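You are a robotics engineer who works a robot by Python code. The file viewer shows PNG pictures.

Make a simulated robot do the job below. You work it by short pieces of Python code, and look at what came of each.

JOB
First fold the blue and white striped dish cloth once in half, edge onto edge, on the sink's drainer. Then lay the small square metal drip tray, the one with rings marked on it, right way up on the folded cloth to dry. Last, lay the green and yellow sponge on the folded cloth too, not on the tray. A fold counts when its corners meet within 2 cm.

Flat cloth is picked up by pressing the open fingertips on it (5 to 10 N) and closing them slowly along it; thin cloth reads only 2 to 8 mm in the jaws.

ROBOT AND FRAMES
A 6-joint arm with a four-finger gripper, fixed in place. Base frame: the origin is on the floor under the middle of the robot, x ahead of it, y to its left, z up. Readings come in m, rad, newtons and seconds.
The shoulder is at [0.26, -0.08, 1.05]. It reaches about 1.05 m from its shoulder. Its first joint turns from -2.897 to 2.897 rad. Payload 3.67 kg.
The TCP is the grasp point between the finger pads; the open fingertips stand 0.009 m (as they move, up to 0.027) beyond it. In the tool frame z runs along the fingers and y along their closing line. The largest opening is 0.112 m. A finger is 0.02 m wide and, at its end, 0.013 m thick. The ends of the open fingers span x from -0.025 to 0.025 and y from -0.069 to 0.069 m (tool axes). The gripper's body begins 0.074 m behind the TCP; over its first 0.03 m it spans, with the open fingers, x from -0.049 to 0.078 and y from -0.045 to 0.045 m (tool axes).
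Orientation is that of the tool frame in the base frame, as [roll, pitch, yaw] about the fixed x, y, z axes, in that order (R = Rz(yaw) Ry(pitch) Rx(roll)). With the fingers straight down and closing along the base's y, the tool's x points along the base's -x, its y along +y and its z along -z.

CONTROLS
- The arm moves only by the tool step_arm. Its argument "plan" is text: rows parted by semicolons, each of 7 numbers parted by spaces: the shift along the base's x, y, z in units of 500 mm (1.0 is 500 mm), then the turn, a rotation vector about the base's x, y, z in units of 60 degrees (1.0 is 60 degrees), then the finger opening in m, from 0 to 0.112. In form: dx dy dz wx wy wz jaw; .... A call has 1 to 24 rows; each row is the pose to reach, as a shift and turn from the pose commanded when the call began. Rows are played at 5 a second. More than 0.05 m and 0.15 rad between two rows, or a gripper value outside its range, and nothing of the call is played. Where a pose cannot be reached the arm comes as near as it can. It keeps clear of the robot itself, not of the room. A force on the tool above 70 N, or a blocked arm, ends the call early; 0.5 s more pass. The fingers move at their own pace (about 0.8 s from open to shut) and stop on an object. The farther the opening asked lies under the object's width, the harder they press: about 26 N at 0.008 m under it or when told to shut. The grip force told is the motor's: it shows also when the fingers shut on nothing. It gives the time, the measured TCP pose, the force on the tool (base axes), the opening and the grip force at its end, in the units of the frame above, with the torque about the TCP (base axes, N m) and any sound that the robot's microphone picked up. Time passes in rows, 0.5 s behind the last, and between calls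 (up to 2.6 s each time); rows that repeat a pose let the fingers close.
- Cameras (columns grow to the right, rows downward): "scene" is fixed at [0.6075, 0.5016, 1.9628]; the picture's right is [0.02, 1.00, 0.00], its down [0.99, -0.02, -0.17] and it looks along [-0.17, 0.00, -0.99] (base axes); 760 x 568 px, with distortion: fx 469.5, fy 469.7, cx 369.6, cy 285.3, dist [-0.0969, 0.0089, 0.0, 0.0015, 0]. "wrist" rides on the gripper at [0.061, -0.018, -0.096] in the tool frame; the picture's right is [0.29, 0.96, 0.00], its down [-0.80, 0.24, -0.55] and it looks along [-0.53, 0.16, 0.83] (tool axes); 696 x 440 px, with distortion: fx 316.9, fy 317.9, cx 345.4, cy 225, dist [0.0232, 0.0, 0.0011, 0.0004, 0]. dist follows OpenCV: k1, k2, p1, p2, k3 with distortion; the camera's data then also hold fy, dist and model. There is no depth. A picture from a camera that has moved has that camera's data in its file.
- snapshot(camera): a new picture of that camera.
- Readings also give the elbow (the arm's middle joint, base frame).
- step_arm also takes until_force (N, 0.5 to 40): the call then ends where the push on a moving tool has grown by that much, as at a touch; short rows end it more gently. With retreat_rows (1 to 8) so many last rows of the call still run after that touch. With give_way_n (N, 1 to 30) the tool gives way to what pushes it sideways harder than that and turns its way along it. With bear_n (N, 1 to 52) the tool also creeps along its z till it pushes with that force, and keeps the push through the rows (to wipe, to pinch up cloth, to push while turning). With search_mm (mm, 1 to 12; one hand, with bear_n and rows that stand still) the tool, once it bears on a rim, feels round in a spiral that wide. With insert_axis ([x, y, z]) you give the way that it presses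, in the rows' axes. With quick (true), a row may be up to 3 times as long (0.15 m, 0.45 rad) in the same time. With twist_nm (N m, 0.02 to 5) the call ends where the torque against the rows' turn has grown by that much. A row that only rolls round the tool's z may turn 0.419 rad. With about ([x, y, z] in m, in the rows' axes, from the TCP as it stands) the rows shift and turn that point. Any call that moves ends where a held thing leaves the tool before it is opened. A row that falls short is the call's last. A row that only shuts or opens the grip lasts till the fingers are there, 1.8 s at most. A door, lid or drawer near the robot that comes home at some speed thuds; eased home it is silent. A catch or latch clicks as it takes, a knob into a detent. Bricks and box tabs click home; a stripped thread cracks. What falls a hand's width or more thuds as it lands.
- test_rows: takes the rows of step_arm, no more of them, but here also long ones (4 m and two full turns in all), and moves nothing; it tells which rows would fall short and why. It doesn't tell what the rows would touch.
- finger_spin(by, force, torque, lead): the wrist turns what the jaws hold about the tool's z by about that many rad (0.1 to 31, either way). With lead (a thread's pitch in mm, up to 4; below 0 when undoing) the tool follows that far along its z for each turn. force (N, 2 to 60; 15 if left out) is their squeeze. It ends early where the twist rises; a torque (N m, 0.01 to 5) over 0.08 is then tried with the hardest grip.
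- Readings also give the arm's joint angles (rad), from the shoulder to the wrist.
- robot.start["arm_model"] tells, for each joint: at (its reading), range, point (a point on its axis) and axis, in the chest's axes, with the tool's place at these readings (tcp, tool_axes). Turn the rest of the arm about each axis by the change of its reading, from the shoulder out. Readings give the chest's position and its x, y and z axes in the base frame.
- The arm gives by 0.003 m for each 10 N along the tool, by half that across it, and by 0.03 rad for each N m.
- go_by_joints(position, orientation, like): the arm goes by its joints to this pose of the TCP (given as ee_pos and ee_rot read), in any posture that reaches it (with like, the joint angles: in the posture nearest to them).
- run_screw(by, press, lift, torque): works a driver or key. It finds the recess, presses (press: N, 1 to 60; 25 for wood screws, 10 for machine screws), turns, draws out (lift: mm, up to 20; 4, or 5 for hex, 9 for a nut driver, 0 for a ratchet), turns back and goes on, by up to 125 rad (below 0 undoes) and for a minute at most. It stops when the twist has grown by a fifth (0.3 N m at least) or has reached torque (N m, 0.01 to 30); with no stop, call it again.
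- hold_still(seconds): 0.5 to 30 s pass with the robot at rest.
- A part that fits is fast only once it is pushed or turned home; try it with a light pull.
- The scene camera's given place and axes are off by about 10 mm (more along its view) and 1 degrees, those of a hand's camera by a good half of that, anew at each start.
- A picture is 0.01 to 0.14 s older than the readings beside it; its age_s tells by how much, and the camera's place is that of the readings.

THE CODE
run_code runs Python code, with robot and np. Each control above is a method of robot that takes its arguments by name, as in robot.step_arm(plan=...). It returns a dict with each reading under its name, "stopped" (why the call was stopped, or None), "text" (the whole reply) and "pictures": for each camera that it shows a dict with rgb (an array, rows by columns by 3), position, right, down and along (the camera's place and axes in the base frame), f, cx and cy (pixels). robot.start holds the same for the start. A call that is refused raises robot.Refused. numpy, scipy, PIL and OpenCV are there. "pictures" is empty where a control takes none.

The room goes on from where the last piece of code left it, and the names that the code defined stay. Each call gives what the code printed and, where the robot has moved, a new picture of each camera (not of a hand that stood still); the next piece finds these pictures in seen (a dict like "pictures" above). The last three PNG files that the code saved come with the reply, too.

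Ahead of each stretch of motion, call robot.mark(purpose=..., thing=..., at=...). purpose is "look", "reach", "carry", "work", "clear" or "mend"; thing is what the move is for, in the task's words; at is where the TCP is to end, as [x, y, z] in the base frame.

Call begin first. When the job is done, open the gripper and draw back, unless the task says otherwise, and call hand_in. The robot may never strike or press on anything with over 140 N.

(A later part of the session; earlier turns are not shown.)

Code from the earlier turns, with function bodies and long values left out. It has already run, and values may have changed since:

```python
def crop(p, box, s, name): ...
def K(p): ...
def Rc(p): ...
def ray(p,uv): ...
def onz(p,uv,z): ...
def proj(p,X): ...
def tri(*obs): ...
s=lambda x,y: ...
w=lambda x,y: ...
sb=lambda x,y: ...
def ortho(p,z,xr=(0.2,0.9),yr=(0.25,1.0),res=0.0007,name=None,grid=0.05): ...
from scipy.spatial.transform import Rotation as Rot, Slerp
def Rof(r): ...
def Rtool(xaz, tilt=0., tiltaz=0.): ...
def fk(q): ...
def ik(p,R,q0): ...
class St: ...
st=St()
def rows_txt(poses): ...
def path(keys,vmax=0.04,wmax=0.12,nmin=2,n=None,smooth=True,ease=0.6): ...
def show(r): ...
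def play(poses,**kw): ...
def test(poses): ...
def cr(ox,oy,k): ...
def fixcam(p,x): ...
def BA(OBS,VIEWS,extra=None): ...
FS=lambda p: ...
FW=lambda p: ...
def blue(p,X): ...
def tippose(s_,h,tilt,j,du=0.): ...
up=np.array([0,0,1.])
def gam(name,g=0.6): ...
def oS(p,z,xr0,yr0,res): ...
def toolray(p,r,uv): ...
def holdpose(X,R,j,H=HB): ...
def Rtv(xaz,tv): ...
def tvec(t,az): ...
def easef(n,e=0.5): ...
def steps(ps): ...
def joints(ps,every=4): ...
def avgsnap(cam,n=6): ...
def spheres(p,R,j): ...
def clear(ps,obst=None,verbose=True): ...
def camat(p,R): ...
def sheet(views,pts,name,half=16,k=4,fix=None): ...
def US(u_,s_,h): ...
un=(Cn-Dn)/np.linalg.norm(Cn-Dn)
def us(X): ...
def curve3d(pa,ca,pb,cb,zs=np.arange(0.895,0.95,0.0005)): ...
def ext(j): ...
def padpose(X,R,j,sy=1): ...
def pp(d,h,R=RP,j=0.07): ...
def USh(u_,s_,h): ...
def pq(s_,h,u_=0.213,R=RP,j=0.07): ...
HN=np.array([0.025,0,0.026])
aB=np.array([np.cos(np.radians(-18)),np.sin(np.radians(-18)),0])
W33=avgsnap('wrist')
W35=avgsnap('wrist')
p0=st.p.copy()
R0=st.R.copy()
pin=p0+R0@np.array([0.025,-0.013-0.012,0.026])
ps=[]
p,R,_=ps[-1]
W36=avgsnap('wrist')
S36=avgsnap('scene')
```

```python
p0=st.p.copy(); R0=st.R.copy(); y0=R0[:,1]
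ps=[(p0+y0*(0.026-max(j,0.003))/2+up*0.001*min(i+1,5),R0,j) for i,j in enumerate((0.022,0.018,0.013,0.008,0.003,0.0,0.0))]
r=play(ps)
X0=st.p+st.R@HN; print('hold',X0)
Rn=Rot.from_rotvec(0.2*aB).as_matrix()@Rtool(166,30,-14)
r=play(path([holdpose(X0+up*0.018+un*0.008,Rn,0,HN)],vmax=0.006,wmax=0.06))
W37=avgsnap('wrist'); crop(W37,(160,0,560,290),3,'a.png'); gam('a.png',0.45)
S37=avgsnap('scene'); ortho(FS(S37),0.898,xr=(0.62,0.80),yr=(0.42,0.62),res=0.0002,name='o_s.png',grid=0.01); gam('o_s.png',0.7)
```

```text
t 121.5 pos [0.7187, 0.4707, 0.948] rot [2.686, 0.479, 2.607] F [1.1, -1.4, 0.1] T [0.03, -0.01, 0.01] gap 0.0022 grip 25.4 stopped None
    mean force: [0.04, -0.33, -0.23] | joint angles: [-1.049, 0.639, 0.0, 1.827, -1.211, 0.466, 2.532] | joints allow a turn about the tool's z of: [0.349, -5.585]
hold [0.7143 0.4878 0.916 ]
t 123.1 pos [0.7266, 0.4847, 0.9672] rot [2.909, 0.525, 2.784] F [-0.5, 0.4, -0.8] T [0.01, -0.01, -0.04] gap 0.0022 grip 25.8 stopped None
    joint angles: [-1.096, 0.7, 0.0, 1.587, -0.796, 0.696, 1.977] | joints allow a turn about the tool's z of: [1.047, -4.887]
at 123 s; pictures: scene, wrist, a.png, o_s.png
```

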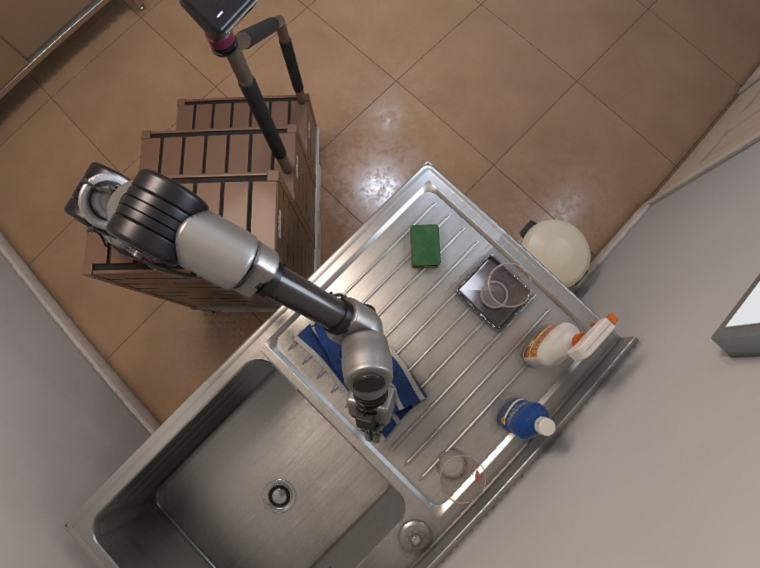

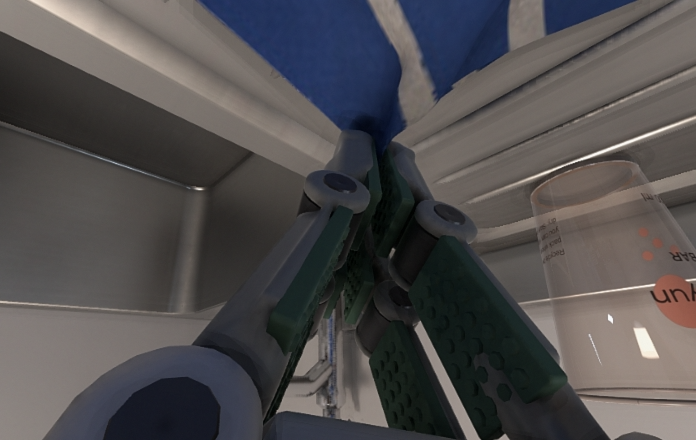

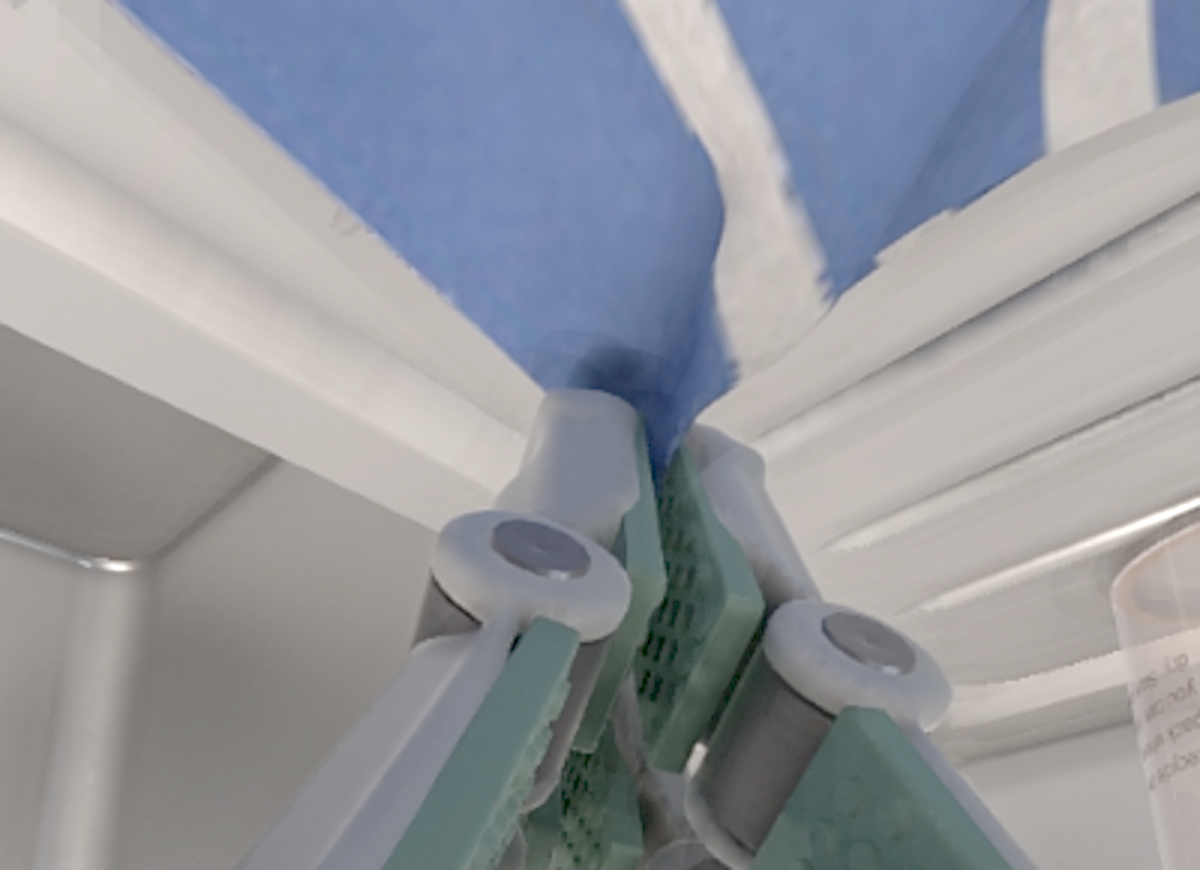

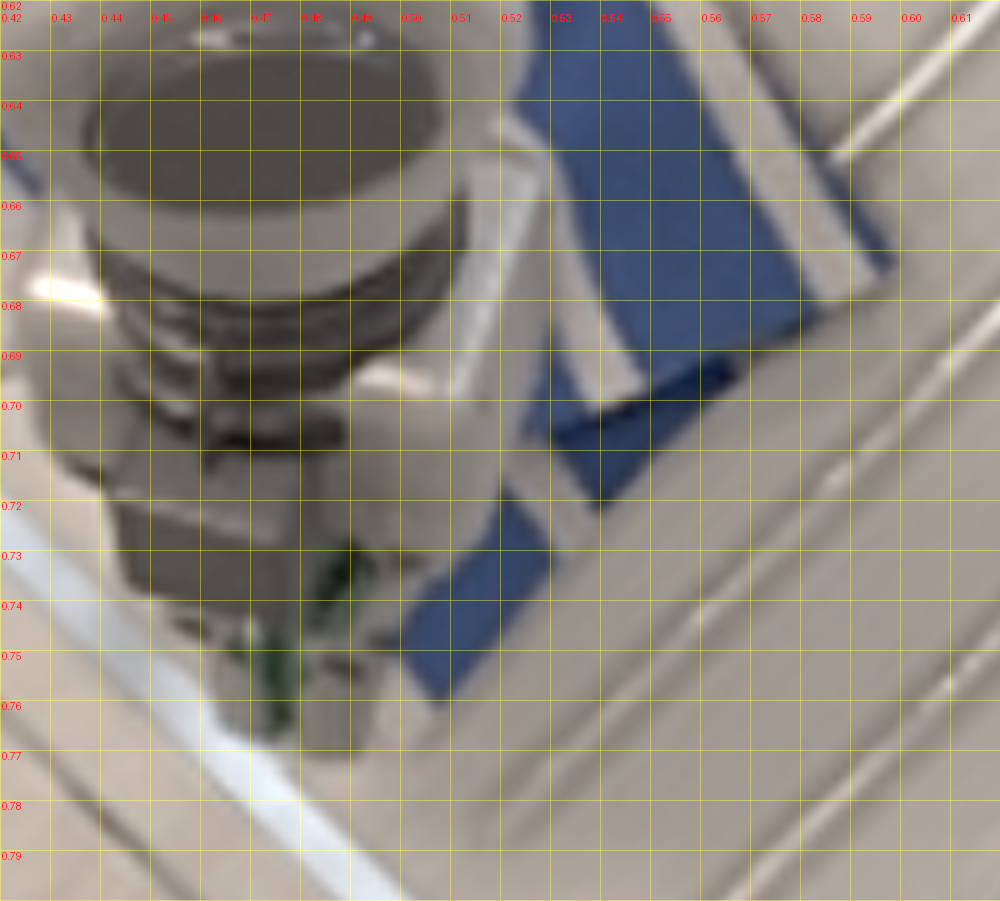

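```python
Rn=Rtool(178,26,-2)
ps=path([holdpose([0.730,0.504,0.931],Rot.from_rotvec(0.08*aB).as_matrix()@Rtool(173,28,-7),0,HN),holdpose([0.737,0.511,0.918],Rn,0,HN)],vmax=0.005,wmax=0.05)
print(len(ps)); clear(ps)
robot.mark(purpose='mend',thing='far corner of the dish cloth',at=[float(v) for v in ps[-1][0]])
r=play(ps)
W38=avgsnap('wrist'); crop(W38,(160,0,560,290),3,'a.png'); gam('a.png',0.45)
S38=avgsnap('scene'); ortho(FS(S38),0.898,xr=(0.42,0.82),yr=(0.26,0.66),res=0.0004,name='o_s.png',grid=0.02); gam('o_s.png',0.7)
```

```text
11
{'cup2': (0.071, 10), 'cup': (0.228, 10), 'blue': (0.183, 10), 'spray': (0.237, 10)}
t 125.7 pos [0.749, 0.5102, 0.9509] rot [3.14, 0.451, 3.108] F [0.1, 0.5, 0.5] T [0.03, 0.0, -0.03] gap 0.0022 grip 26.1 stopped None
    joint angles: [-1.079, 0.845, 0.0, 1.281, -0.534, 0.874, 1.431] | joints allow a turn about the tool's z of: [1.571, -4.363]
at 126 s; pictures: scene, wrist, a.png, o_s.png
```

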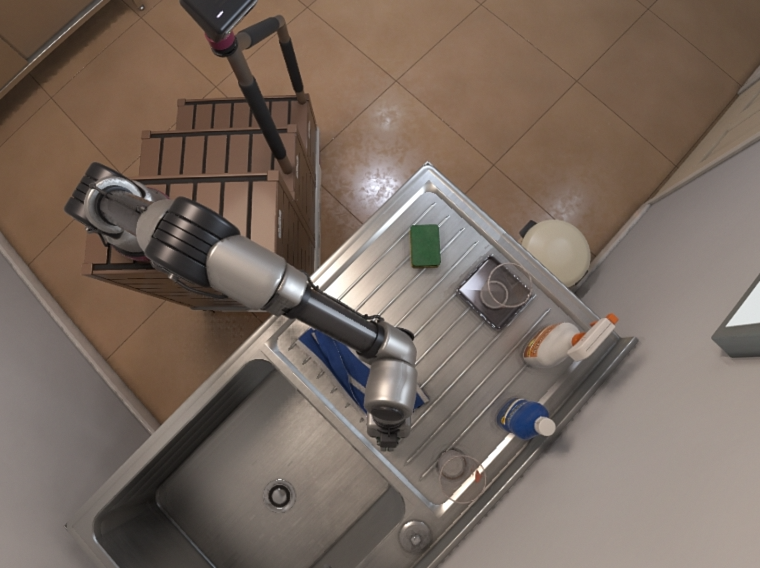

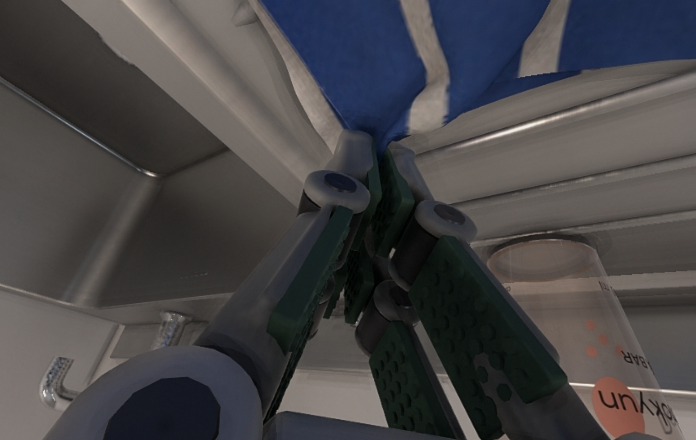

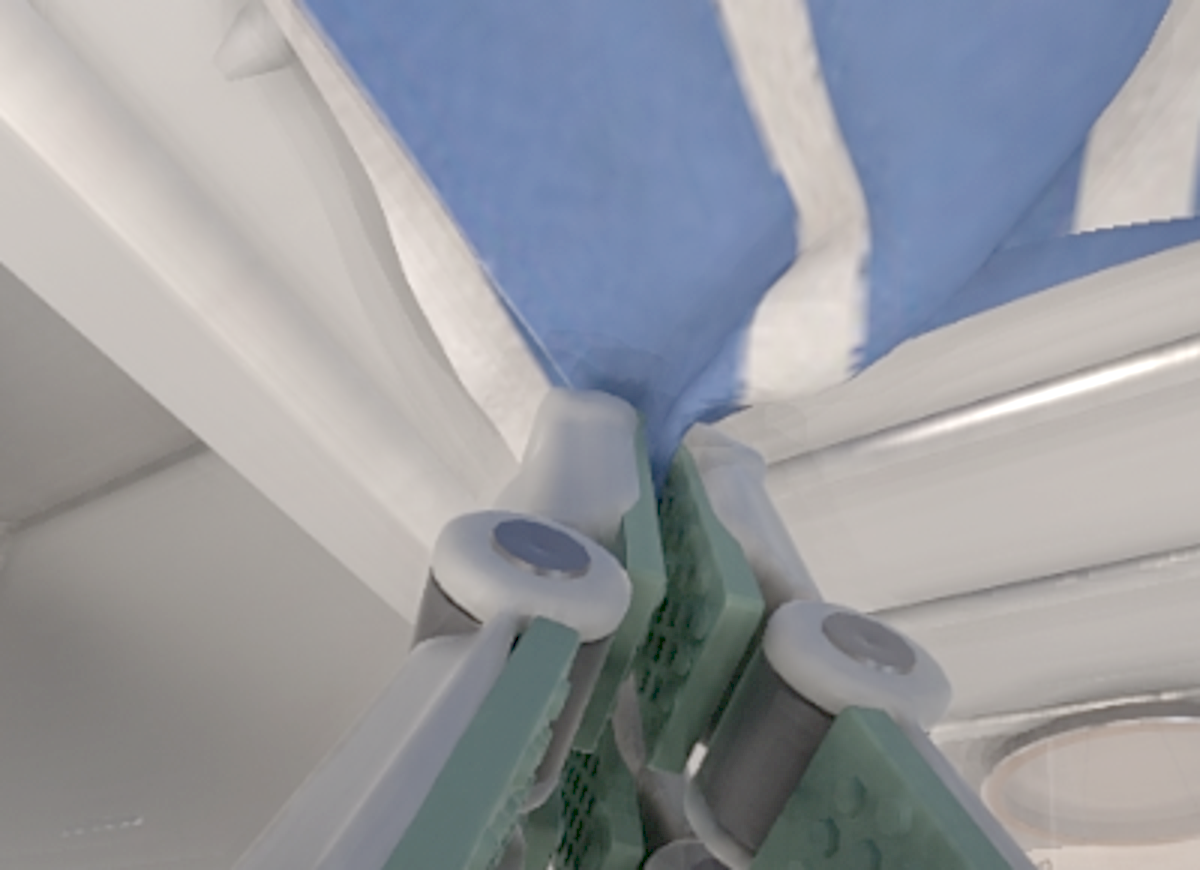

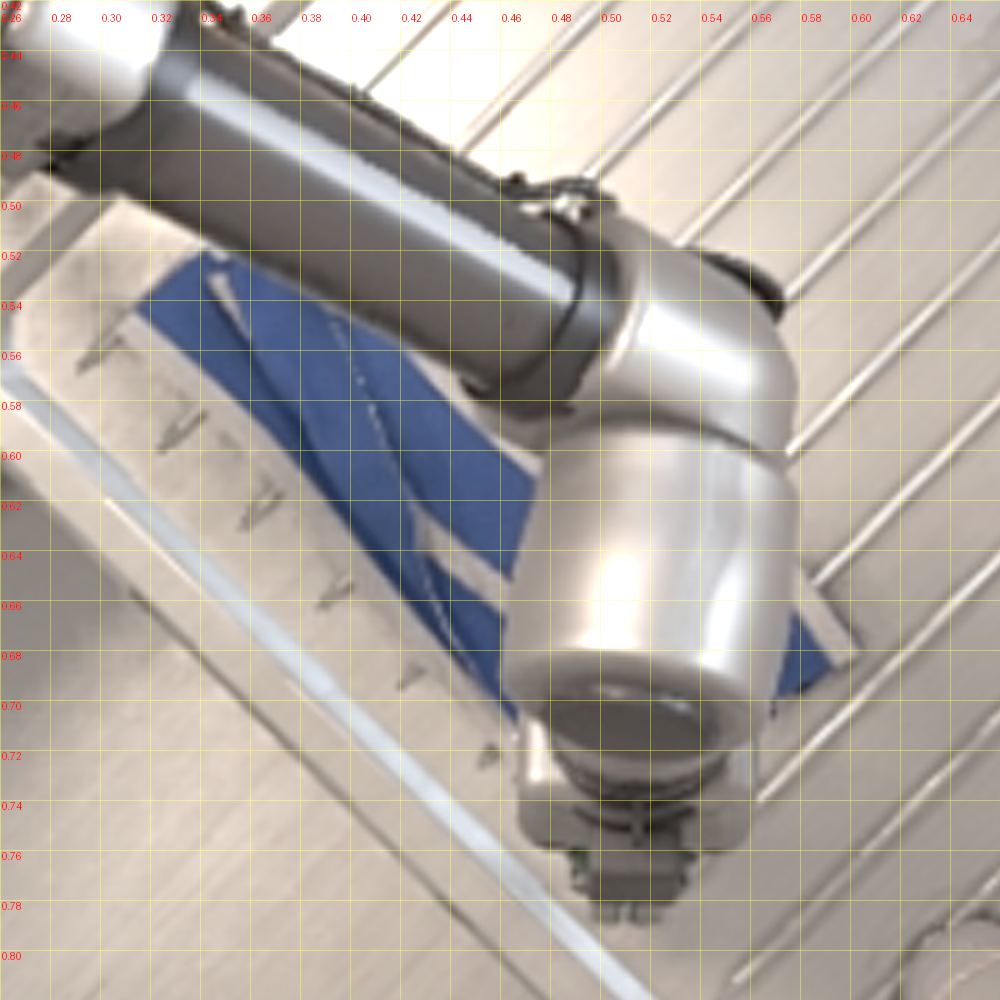

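```python
S=FS(avgsnap('scene')); W=FW(avgsnap('wrist'))
S39,W39=S,W
ortho(S,0.898,xr=(0.38,0.88),yr=(0.22,0.72),res=0.0005,name='a.png')
crop(W,(0,0,696,440),2,'b.png')
ortho(W,0.898,xr=(0.55,0.85),yr=(0.35,0.65),res=0.0003,name='c.png')
print(st.p+st.R@HN)
```

```text
[0.737 0.511 0.918]
at 126 s; pictures: a.png, b.png, c.png
```

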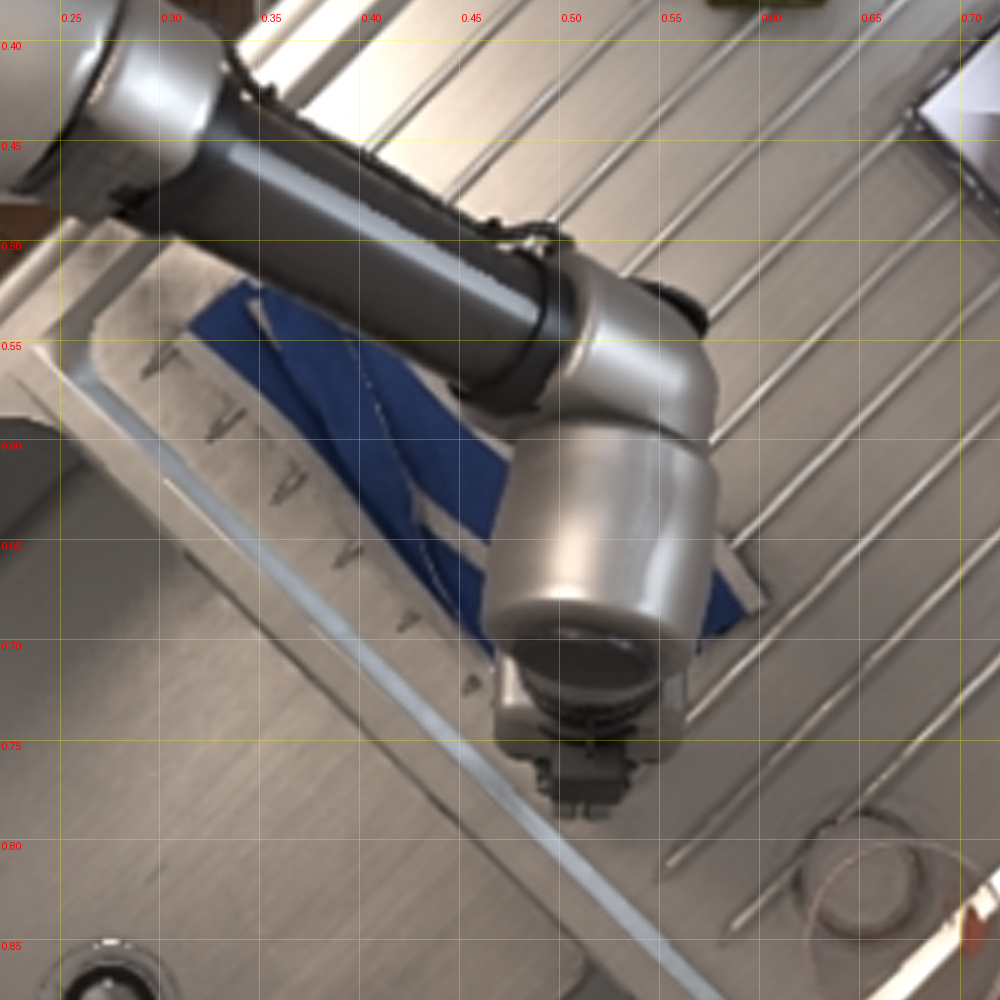

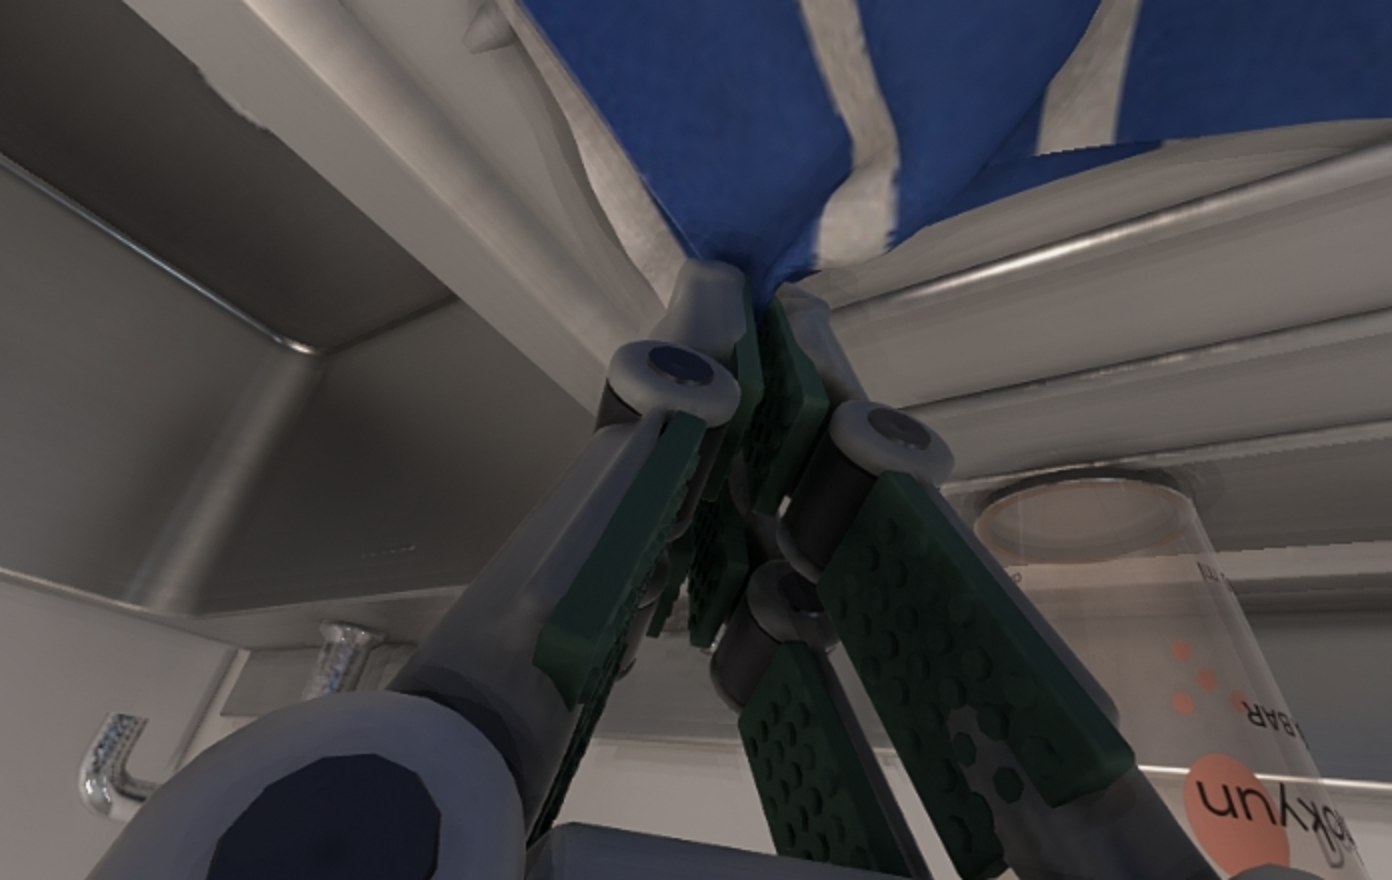

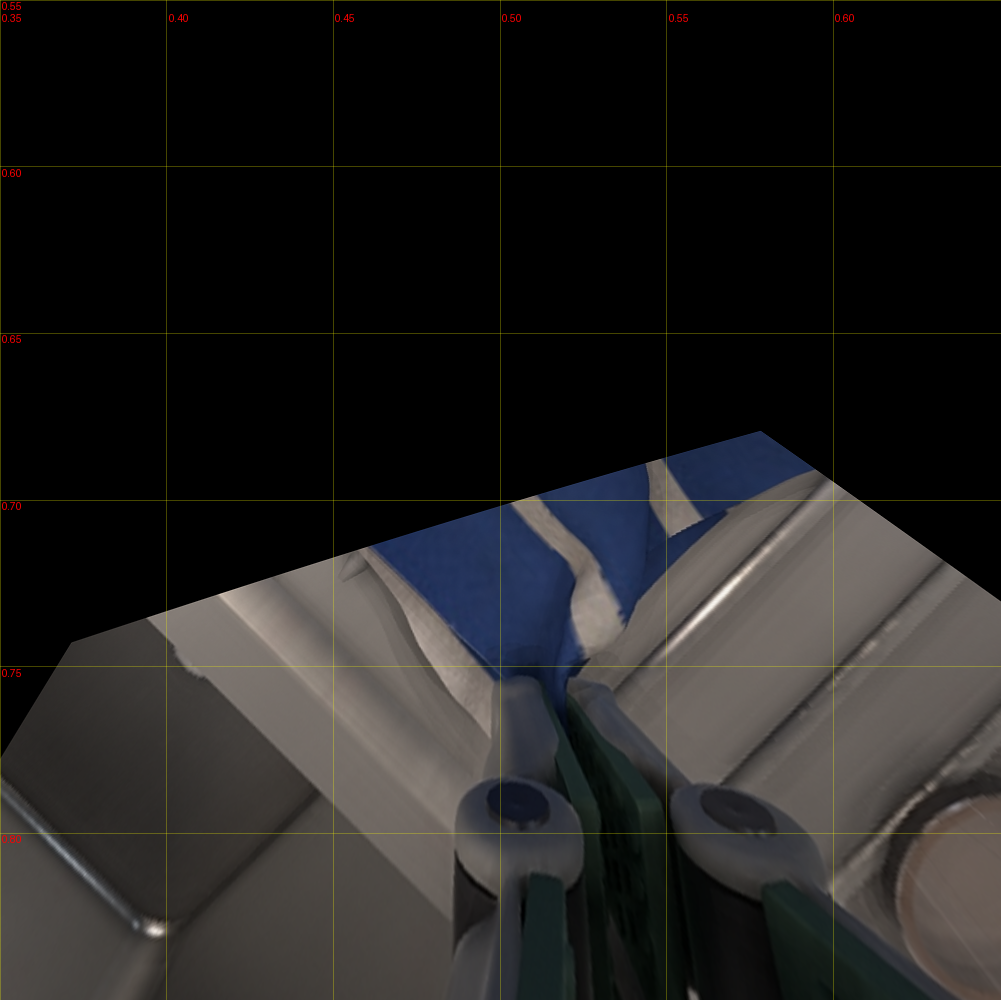

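```python
R=st.R
X=np.array([0.740,0.509,0.909])
p1=holdpose(X,R,0.0,HN)[0]
robot.mark(purpose='work',thing='dish cloth',at=p1.round(3).tolist())
ps=path([(p1,R,0.0)],n=3)
ps+=[(p1,R,j) for j in (0.008,0.016,0.024,0.032,0.04,0.046)]
r=play(ps)
W=FW(avgsnap('wrist',3)); W40=W
crop(W,(0,0,696,440),2,'b.png')
```

```text
t 128.4 pos [0.7519, 0.5066, 0.9411] rot [-3.139, 0.451, 3.111] F [-0.1, -0.3, 0.9] T [0.01, 0.02, -0.02] gap 0.0466 grip 0.0 stopped None
    mean force: [-0.08, -0.03, -0.09] | joint angles: [-1.073, 0.855, 0.0, 1.285, -0.539, 0.866, 1.435] | joints allow a turn about the tool's z of: [1.571, -4.363]
at 128 s; pictures: scene, wrist, b.png
```

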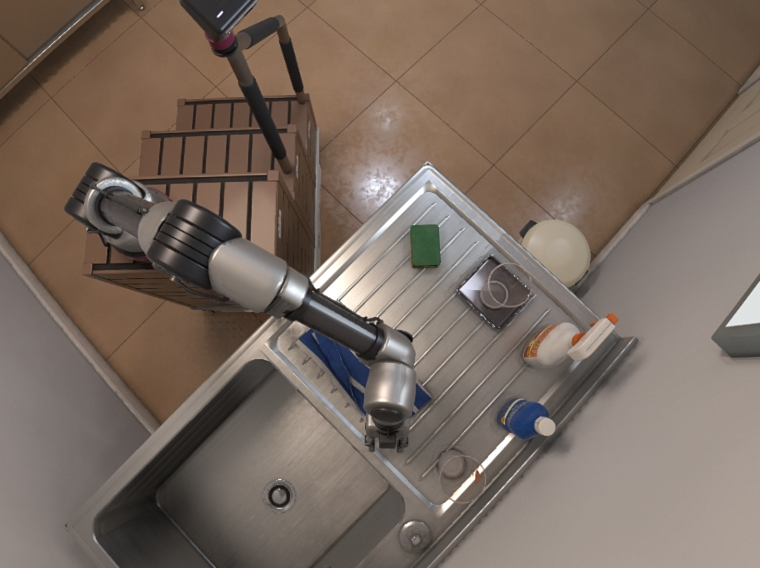

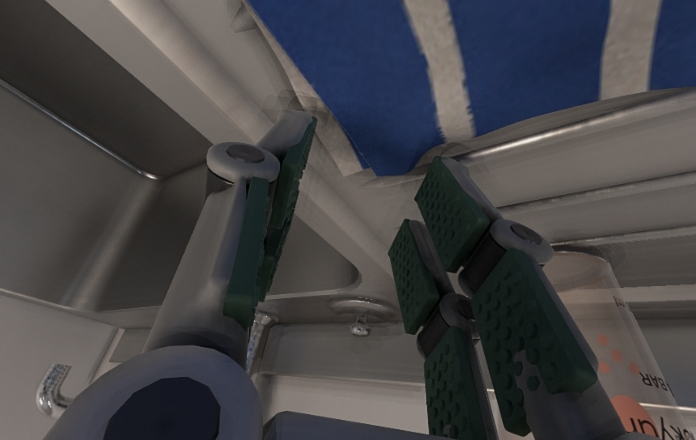

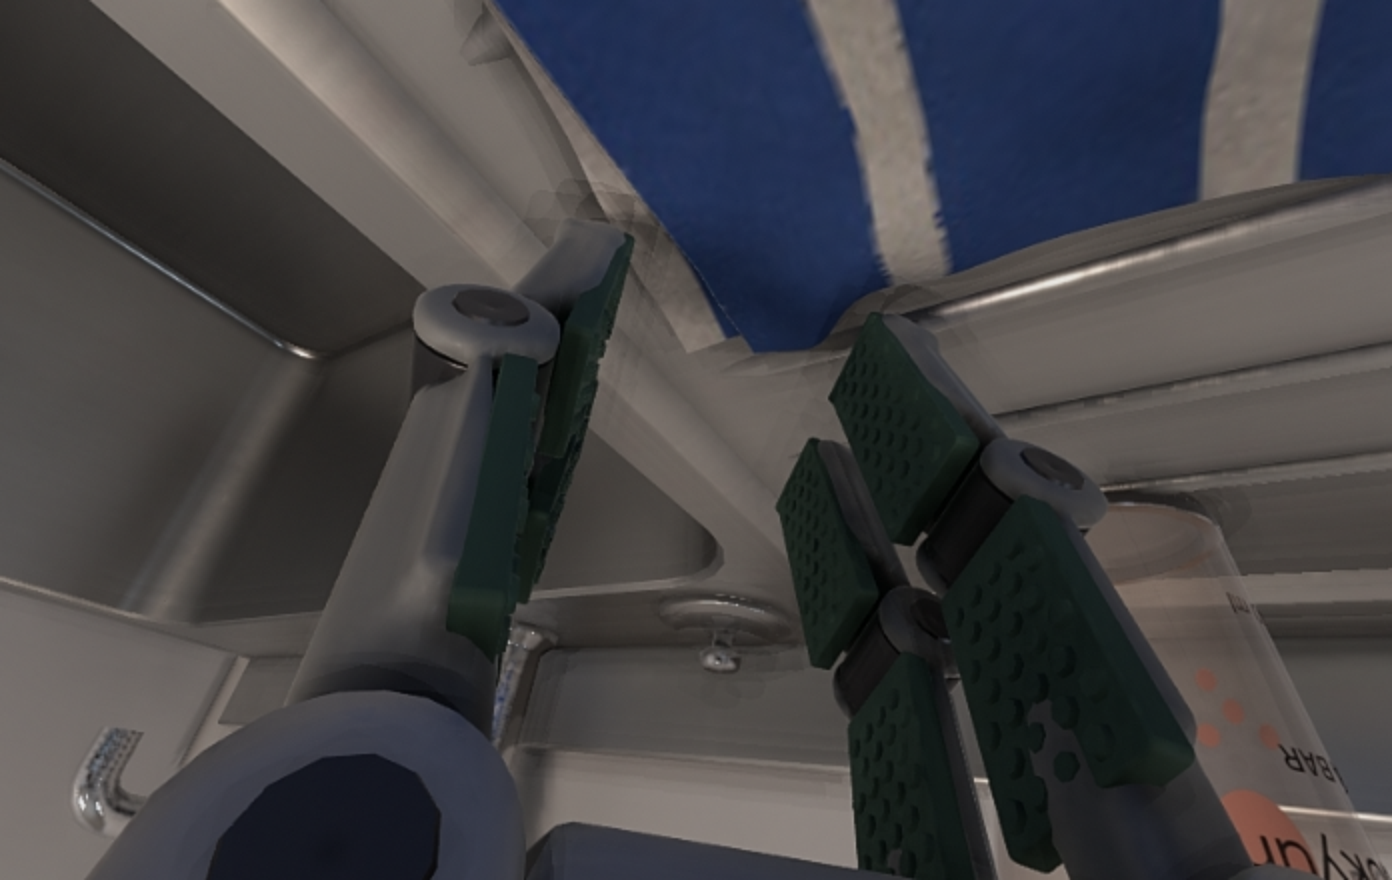

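```python
W=W40
C=onz(W,(344,176),0.895); B=onz(W,(376,175.5),0.898); print(C,B,np.linalg.norm(B-C))
S=FS(avgsnap('scene',8)); S40=S
ortho(S,0.900,xr=(0.48,0.78),yr=(0.27,0.57),res=0.0003,name='a.png'); gam('a.png')
crop(S,(290,310,420,440),8,'c.png'); gam('c.png')
```

```text
[0.7826 0.5018 0.895 ] [0.7726 0.5158 0.898 ] 0.017472680527556492
at 128 s; pictures: a.png, c.png
```

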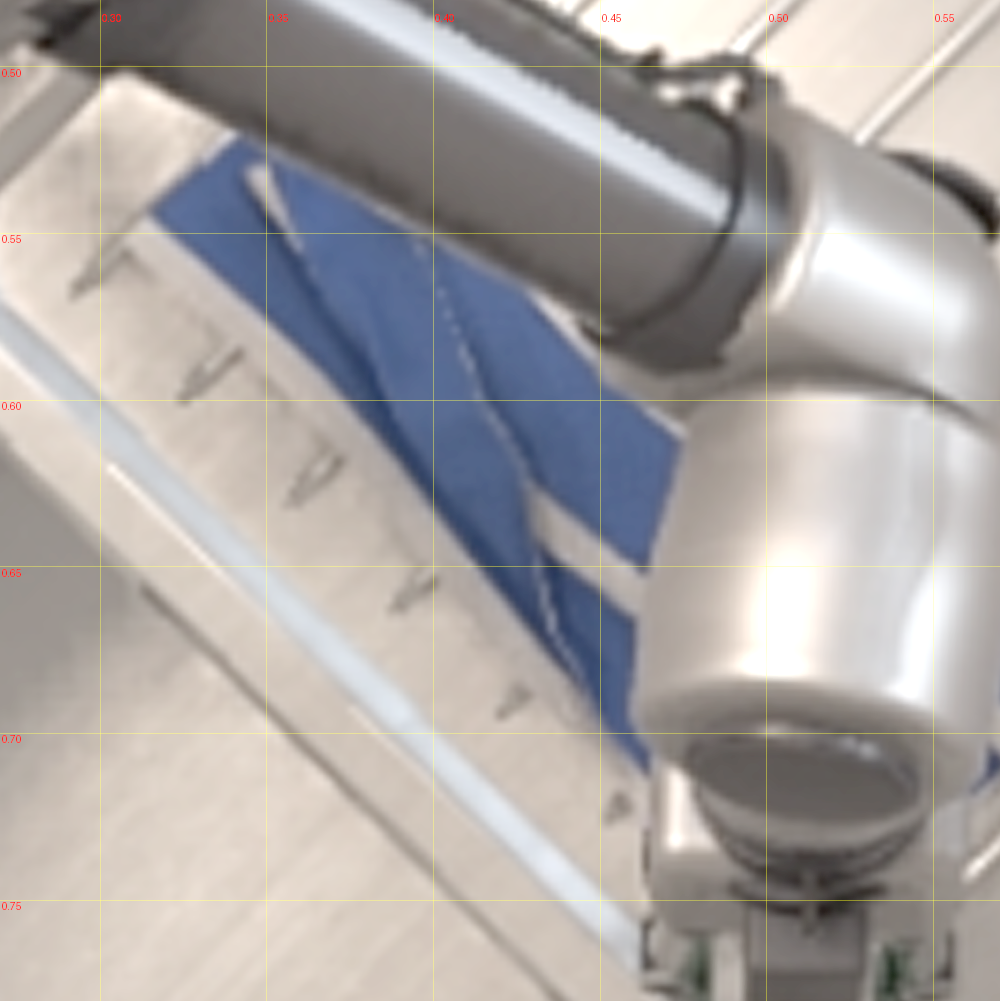

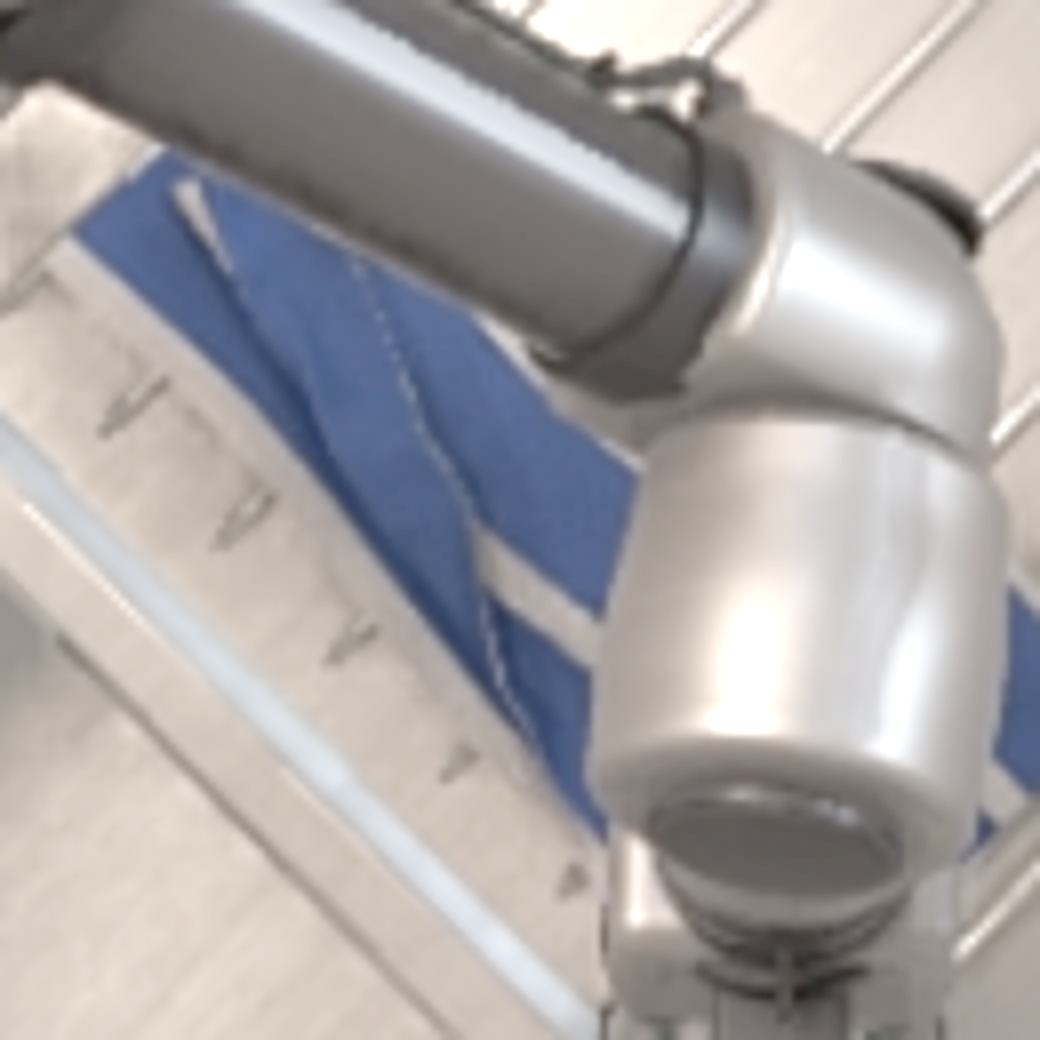

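```python
Dn=np.array([0.546,0.307,0.896]); un=np.array([0.768,0.640,0]); un/=np.linalg.norm(un); vn=np.array([un[1],-un[0],0])
RP=Rtool(-137,12,-49)
k2=padpose(USh(0.105,-0.062,0.05),RP,0.07)
k1=(st.p+np.array([-0.025,-0.02,0.035]),Rot.from_rotvec(0.25*Rot.from_matrix(RP@st.R.T).as_rotvec()).as_matrix()@st.R,0.052)
ps=path([k1,k2],vmax=0.04,wmax=0.12)
print(len(ps),steps(ps),k2[0]); clear(ps); test(ps)
print([round(min((p+R@np.array([sx*0.025,sy*(j/2+0.006),ext(j)]))[2] for sx in(-1,1) for sy in (-1,1)),3) for p,R,j in ps])
```

```text
10 (np.float64(0.02491776360466283), 0.11409630944536439) [0.6072 0.4004 0.9756]
{'cup2': (0.062, 0), 'cup': (0.235, 0), 'blue': (0.189, 0), 'spray': (0.243, 0)}
every row is in reach
[np.float64(0.919), np.float64(0.934), np.float64(0.943), np.float64(0.943), np.float64(0.943), np.float64(0.944), np.float64(0.944), np.float64(0.944), np.float64(0.945), np.float64(0.945)]
at 128 s; pictures: scene, wrist
```

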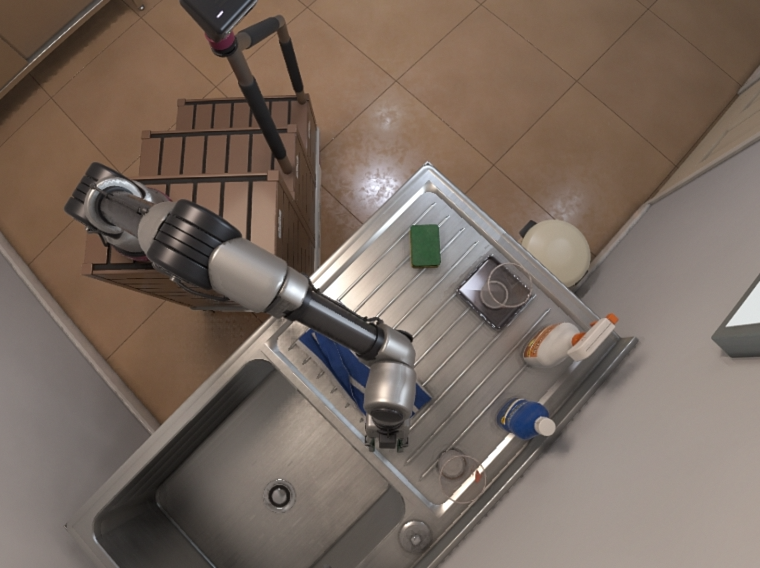

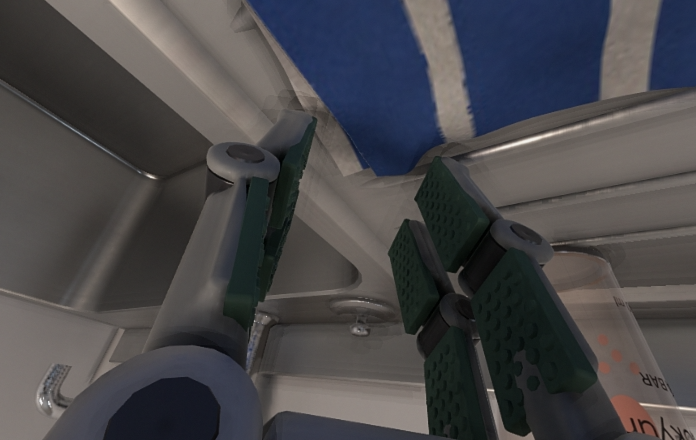

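```python
robot.mark(purpose='mend',thing='dish cloth',at=k2[0].round(3).tolist())
r=play(ps)
W=FW(avgsnap('wrist',4)); W41=W; S41=FS(avgsnap('scene',6))
crop(W,(0,0,696,440),2,'b.png'); gam('b.png',0.7)
ortho(S41,0.898,xr=(0.38,0.88),yr=(0.22,0.72),res=0.0005,name='a.png')
ortho(W,0.898,xr=(0.5,0.85),yr=(0.28,0.63),res=0.00035,name='c.png'); gam('c.png',0.7)
```

```text
t 130.9 pos [0.6084, 0.3994, 0.9762] rot [-2.93, -0.008, -2.395] F [0.2, 0.3, 0.1] T [-0.03, -0.01, -0.01] gap 0.0706 grip 0.0 stopped None
    joint angles: [-1.136, 0.572, 0.0, 1.625, -0.225, 1.04, 0.511] | joints allow a turn about the tool's z of: [2.443, -3.491]
at 131 s; pictures: scene, wrist, b.png, a.png, c.png
```

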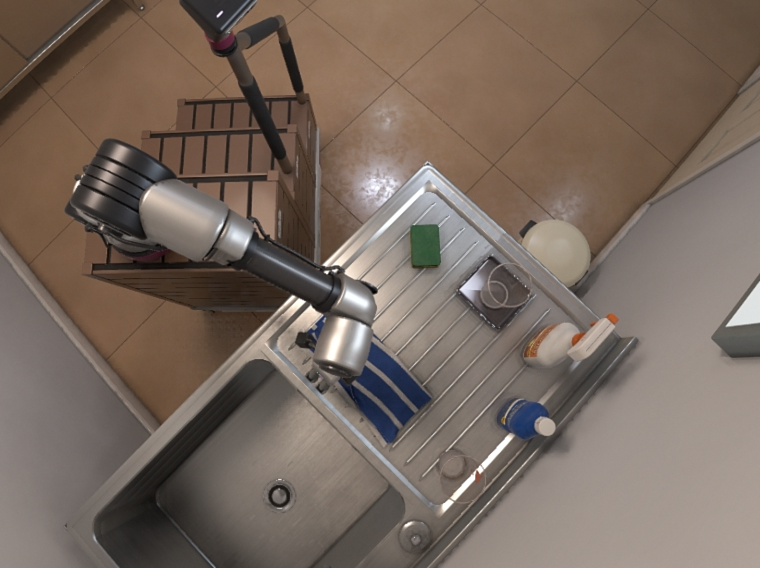

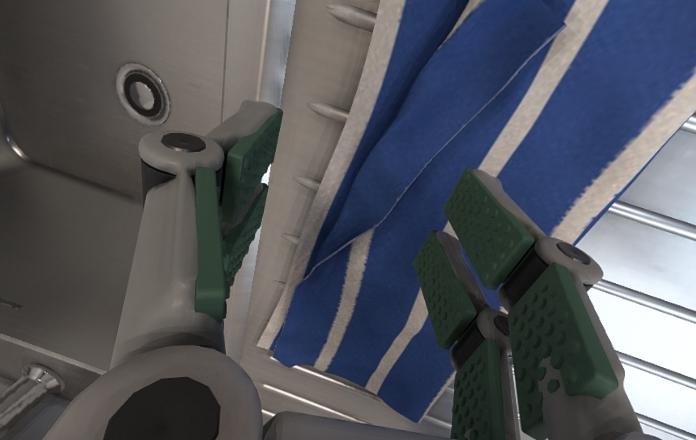

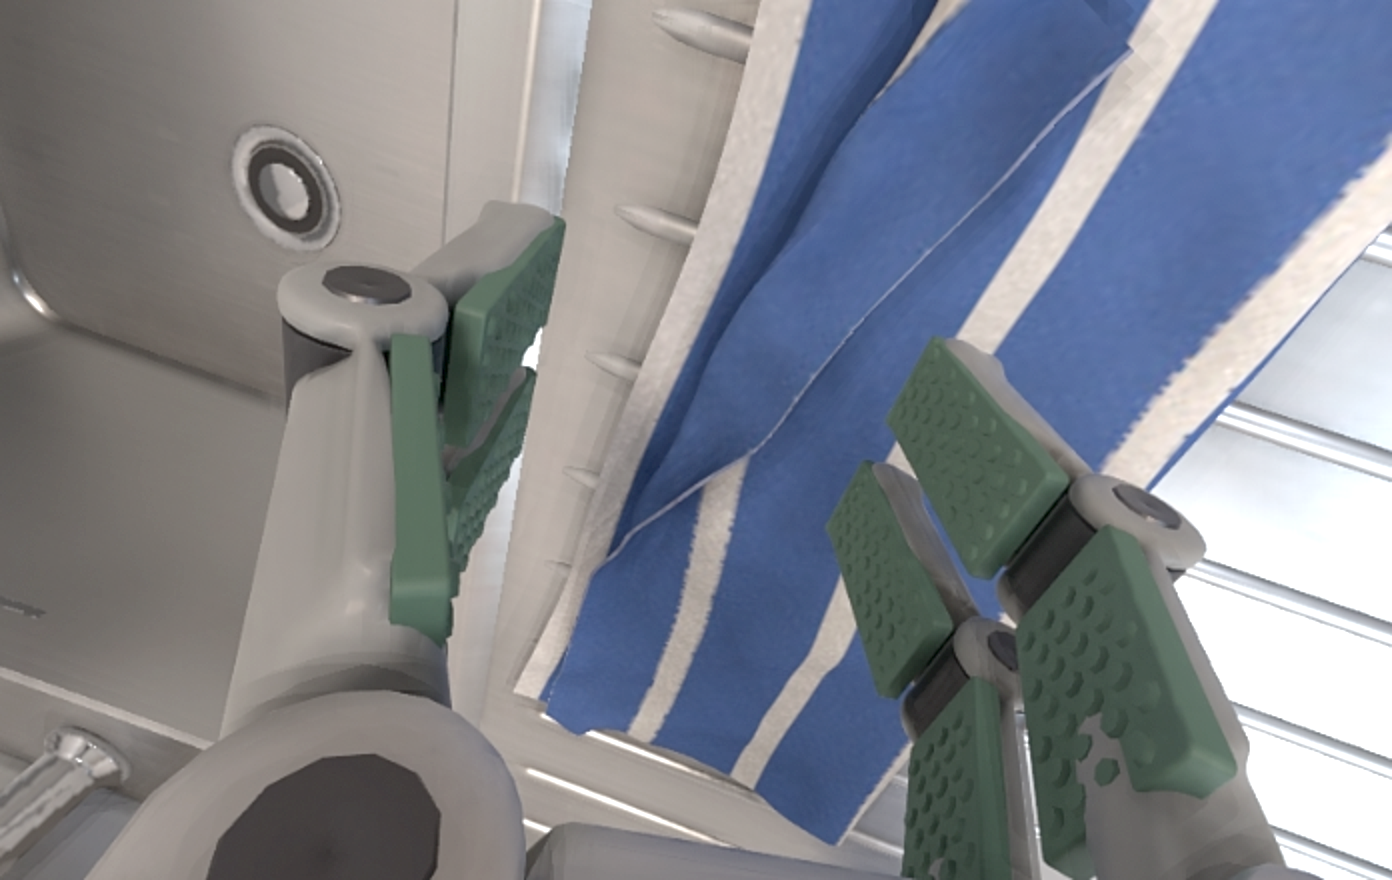

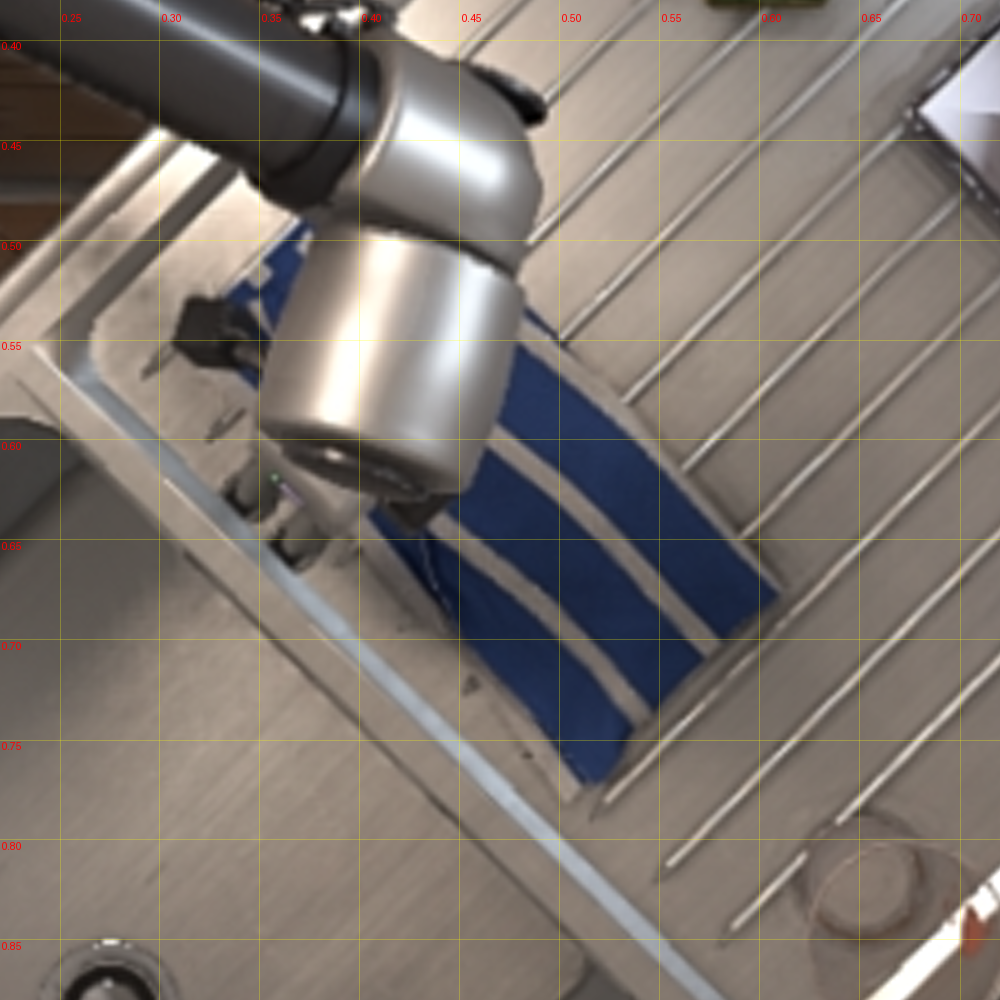

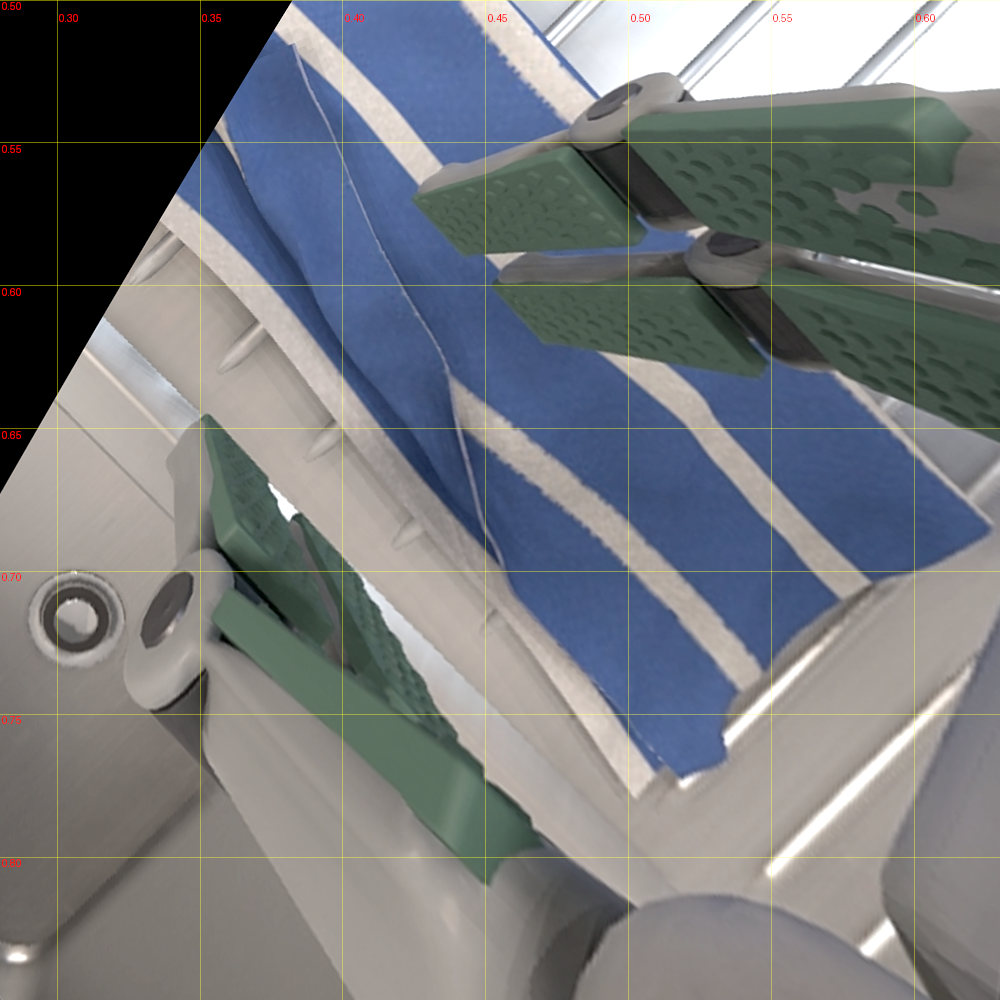

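```python
wp=np.array([(1130,47),(1085,88),(1040,135),(1000,183),(930,250),(855,328),(800,397),(770,438),(750,453),(700,485),(660,512),(630,533),(612,558),(592,575)])/2
# edge in scene ortho (z=0.90, res .0003, origin .48,.27)
so=[(415,245),(440,295),(462,355),(480,405),(505,445),(528,480),(535,530),(545,590),(556,640),(580,685),(610,730),(645,770)]
sp=np.array([proj(S40,[0.48+r*0.0003,0.27+c*0.0003,0.90])[0] for c,r in so])
for uv in wp:
    o,d=ray(W41,uv); best=None
    for z in np.arange(0.893,0.935,0.0005):
        X=o+d*(z-o[2])/d[2]; q=proj(S40,X)[0]
        dm=min(np.linalg.norm(q-(a+(b-a)*np.clip((q-a)@(b-a)/((b-a)@(b-a)),0,1))) for a,b in zip(sp,sp[1:]))
        if best is None or dm<best[0]: best=(dm,X)
    print(uv,round(best[0],2),best[1].round(4),us(best[1]))
print(W41['position'],us(W41['position']))
```

```text
[565.   23.5] 16.08 [0.5267 0.3774 0.935 ] [ 0.0302 -0.0665  0.039 ]
[542.5  44. ] 12.84 [0.5321 0.3807 0.929 ] [ 0.0366 -0.0655  0.033 ]
[520.   67.5] 8.56 [0.5371 0.3873 0.9125] [ 0.0445 -0.0674  0.0165]
[500.   91.5] 3.8 [0.5458 0.3931 0.9095] [ 0.055  -0.0662  0.0135]
[465. 125.] 0.02 [0.5632 0.4001 0.909 ] [ 0.0728 -0.0605  0.013 ]
[427.5 164. ] 0.01 [0.585  0.409  0.9125] [ 0.0953 -0.0534  0.0165]
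[400.  198.5] 0.0 [0.6025 0.4164 0.923 ] [ 0.1134 -0.0479  0.027 ]
[385. 219.] 0.01 [0.6143 0.4238 0.923 ] [ 0.1272 -0.046   0.027 ]
[375.  226.5] 0.05 [0.624  0.4293 0.915 ] [ 0.1382 -0.0441  0.019 ]
[350.  242.5] 0.03 [0.6411 0.432  0.9175] [ 0.1531 -0.0351  0.0215]
[330. 256.] 0.03 [0.656  0.4348 0.9195] [ 0.1663 -0.0277  0.0235]
[315.  266.5] 0.0 [0.6682 0.4375 0.9205] [ 0.1774 -0.022   0.0245]
[306. 279.] 0.01 [0.6756 0.4411 0.925 ] [ 0.1854 -0.02    0.029 ]
[296.  287.5] 0.0 [0.703  0.457  0.9035] [ 0.2166 -0.0147  0.0075]
[0.5681 0.3606 1.0691] [ 0.0513 -0.0271  0.1731]
at 131 s; pictures: none, as the robot has not moved
```

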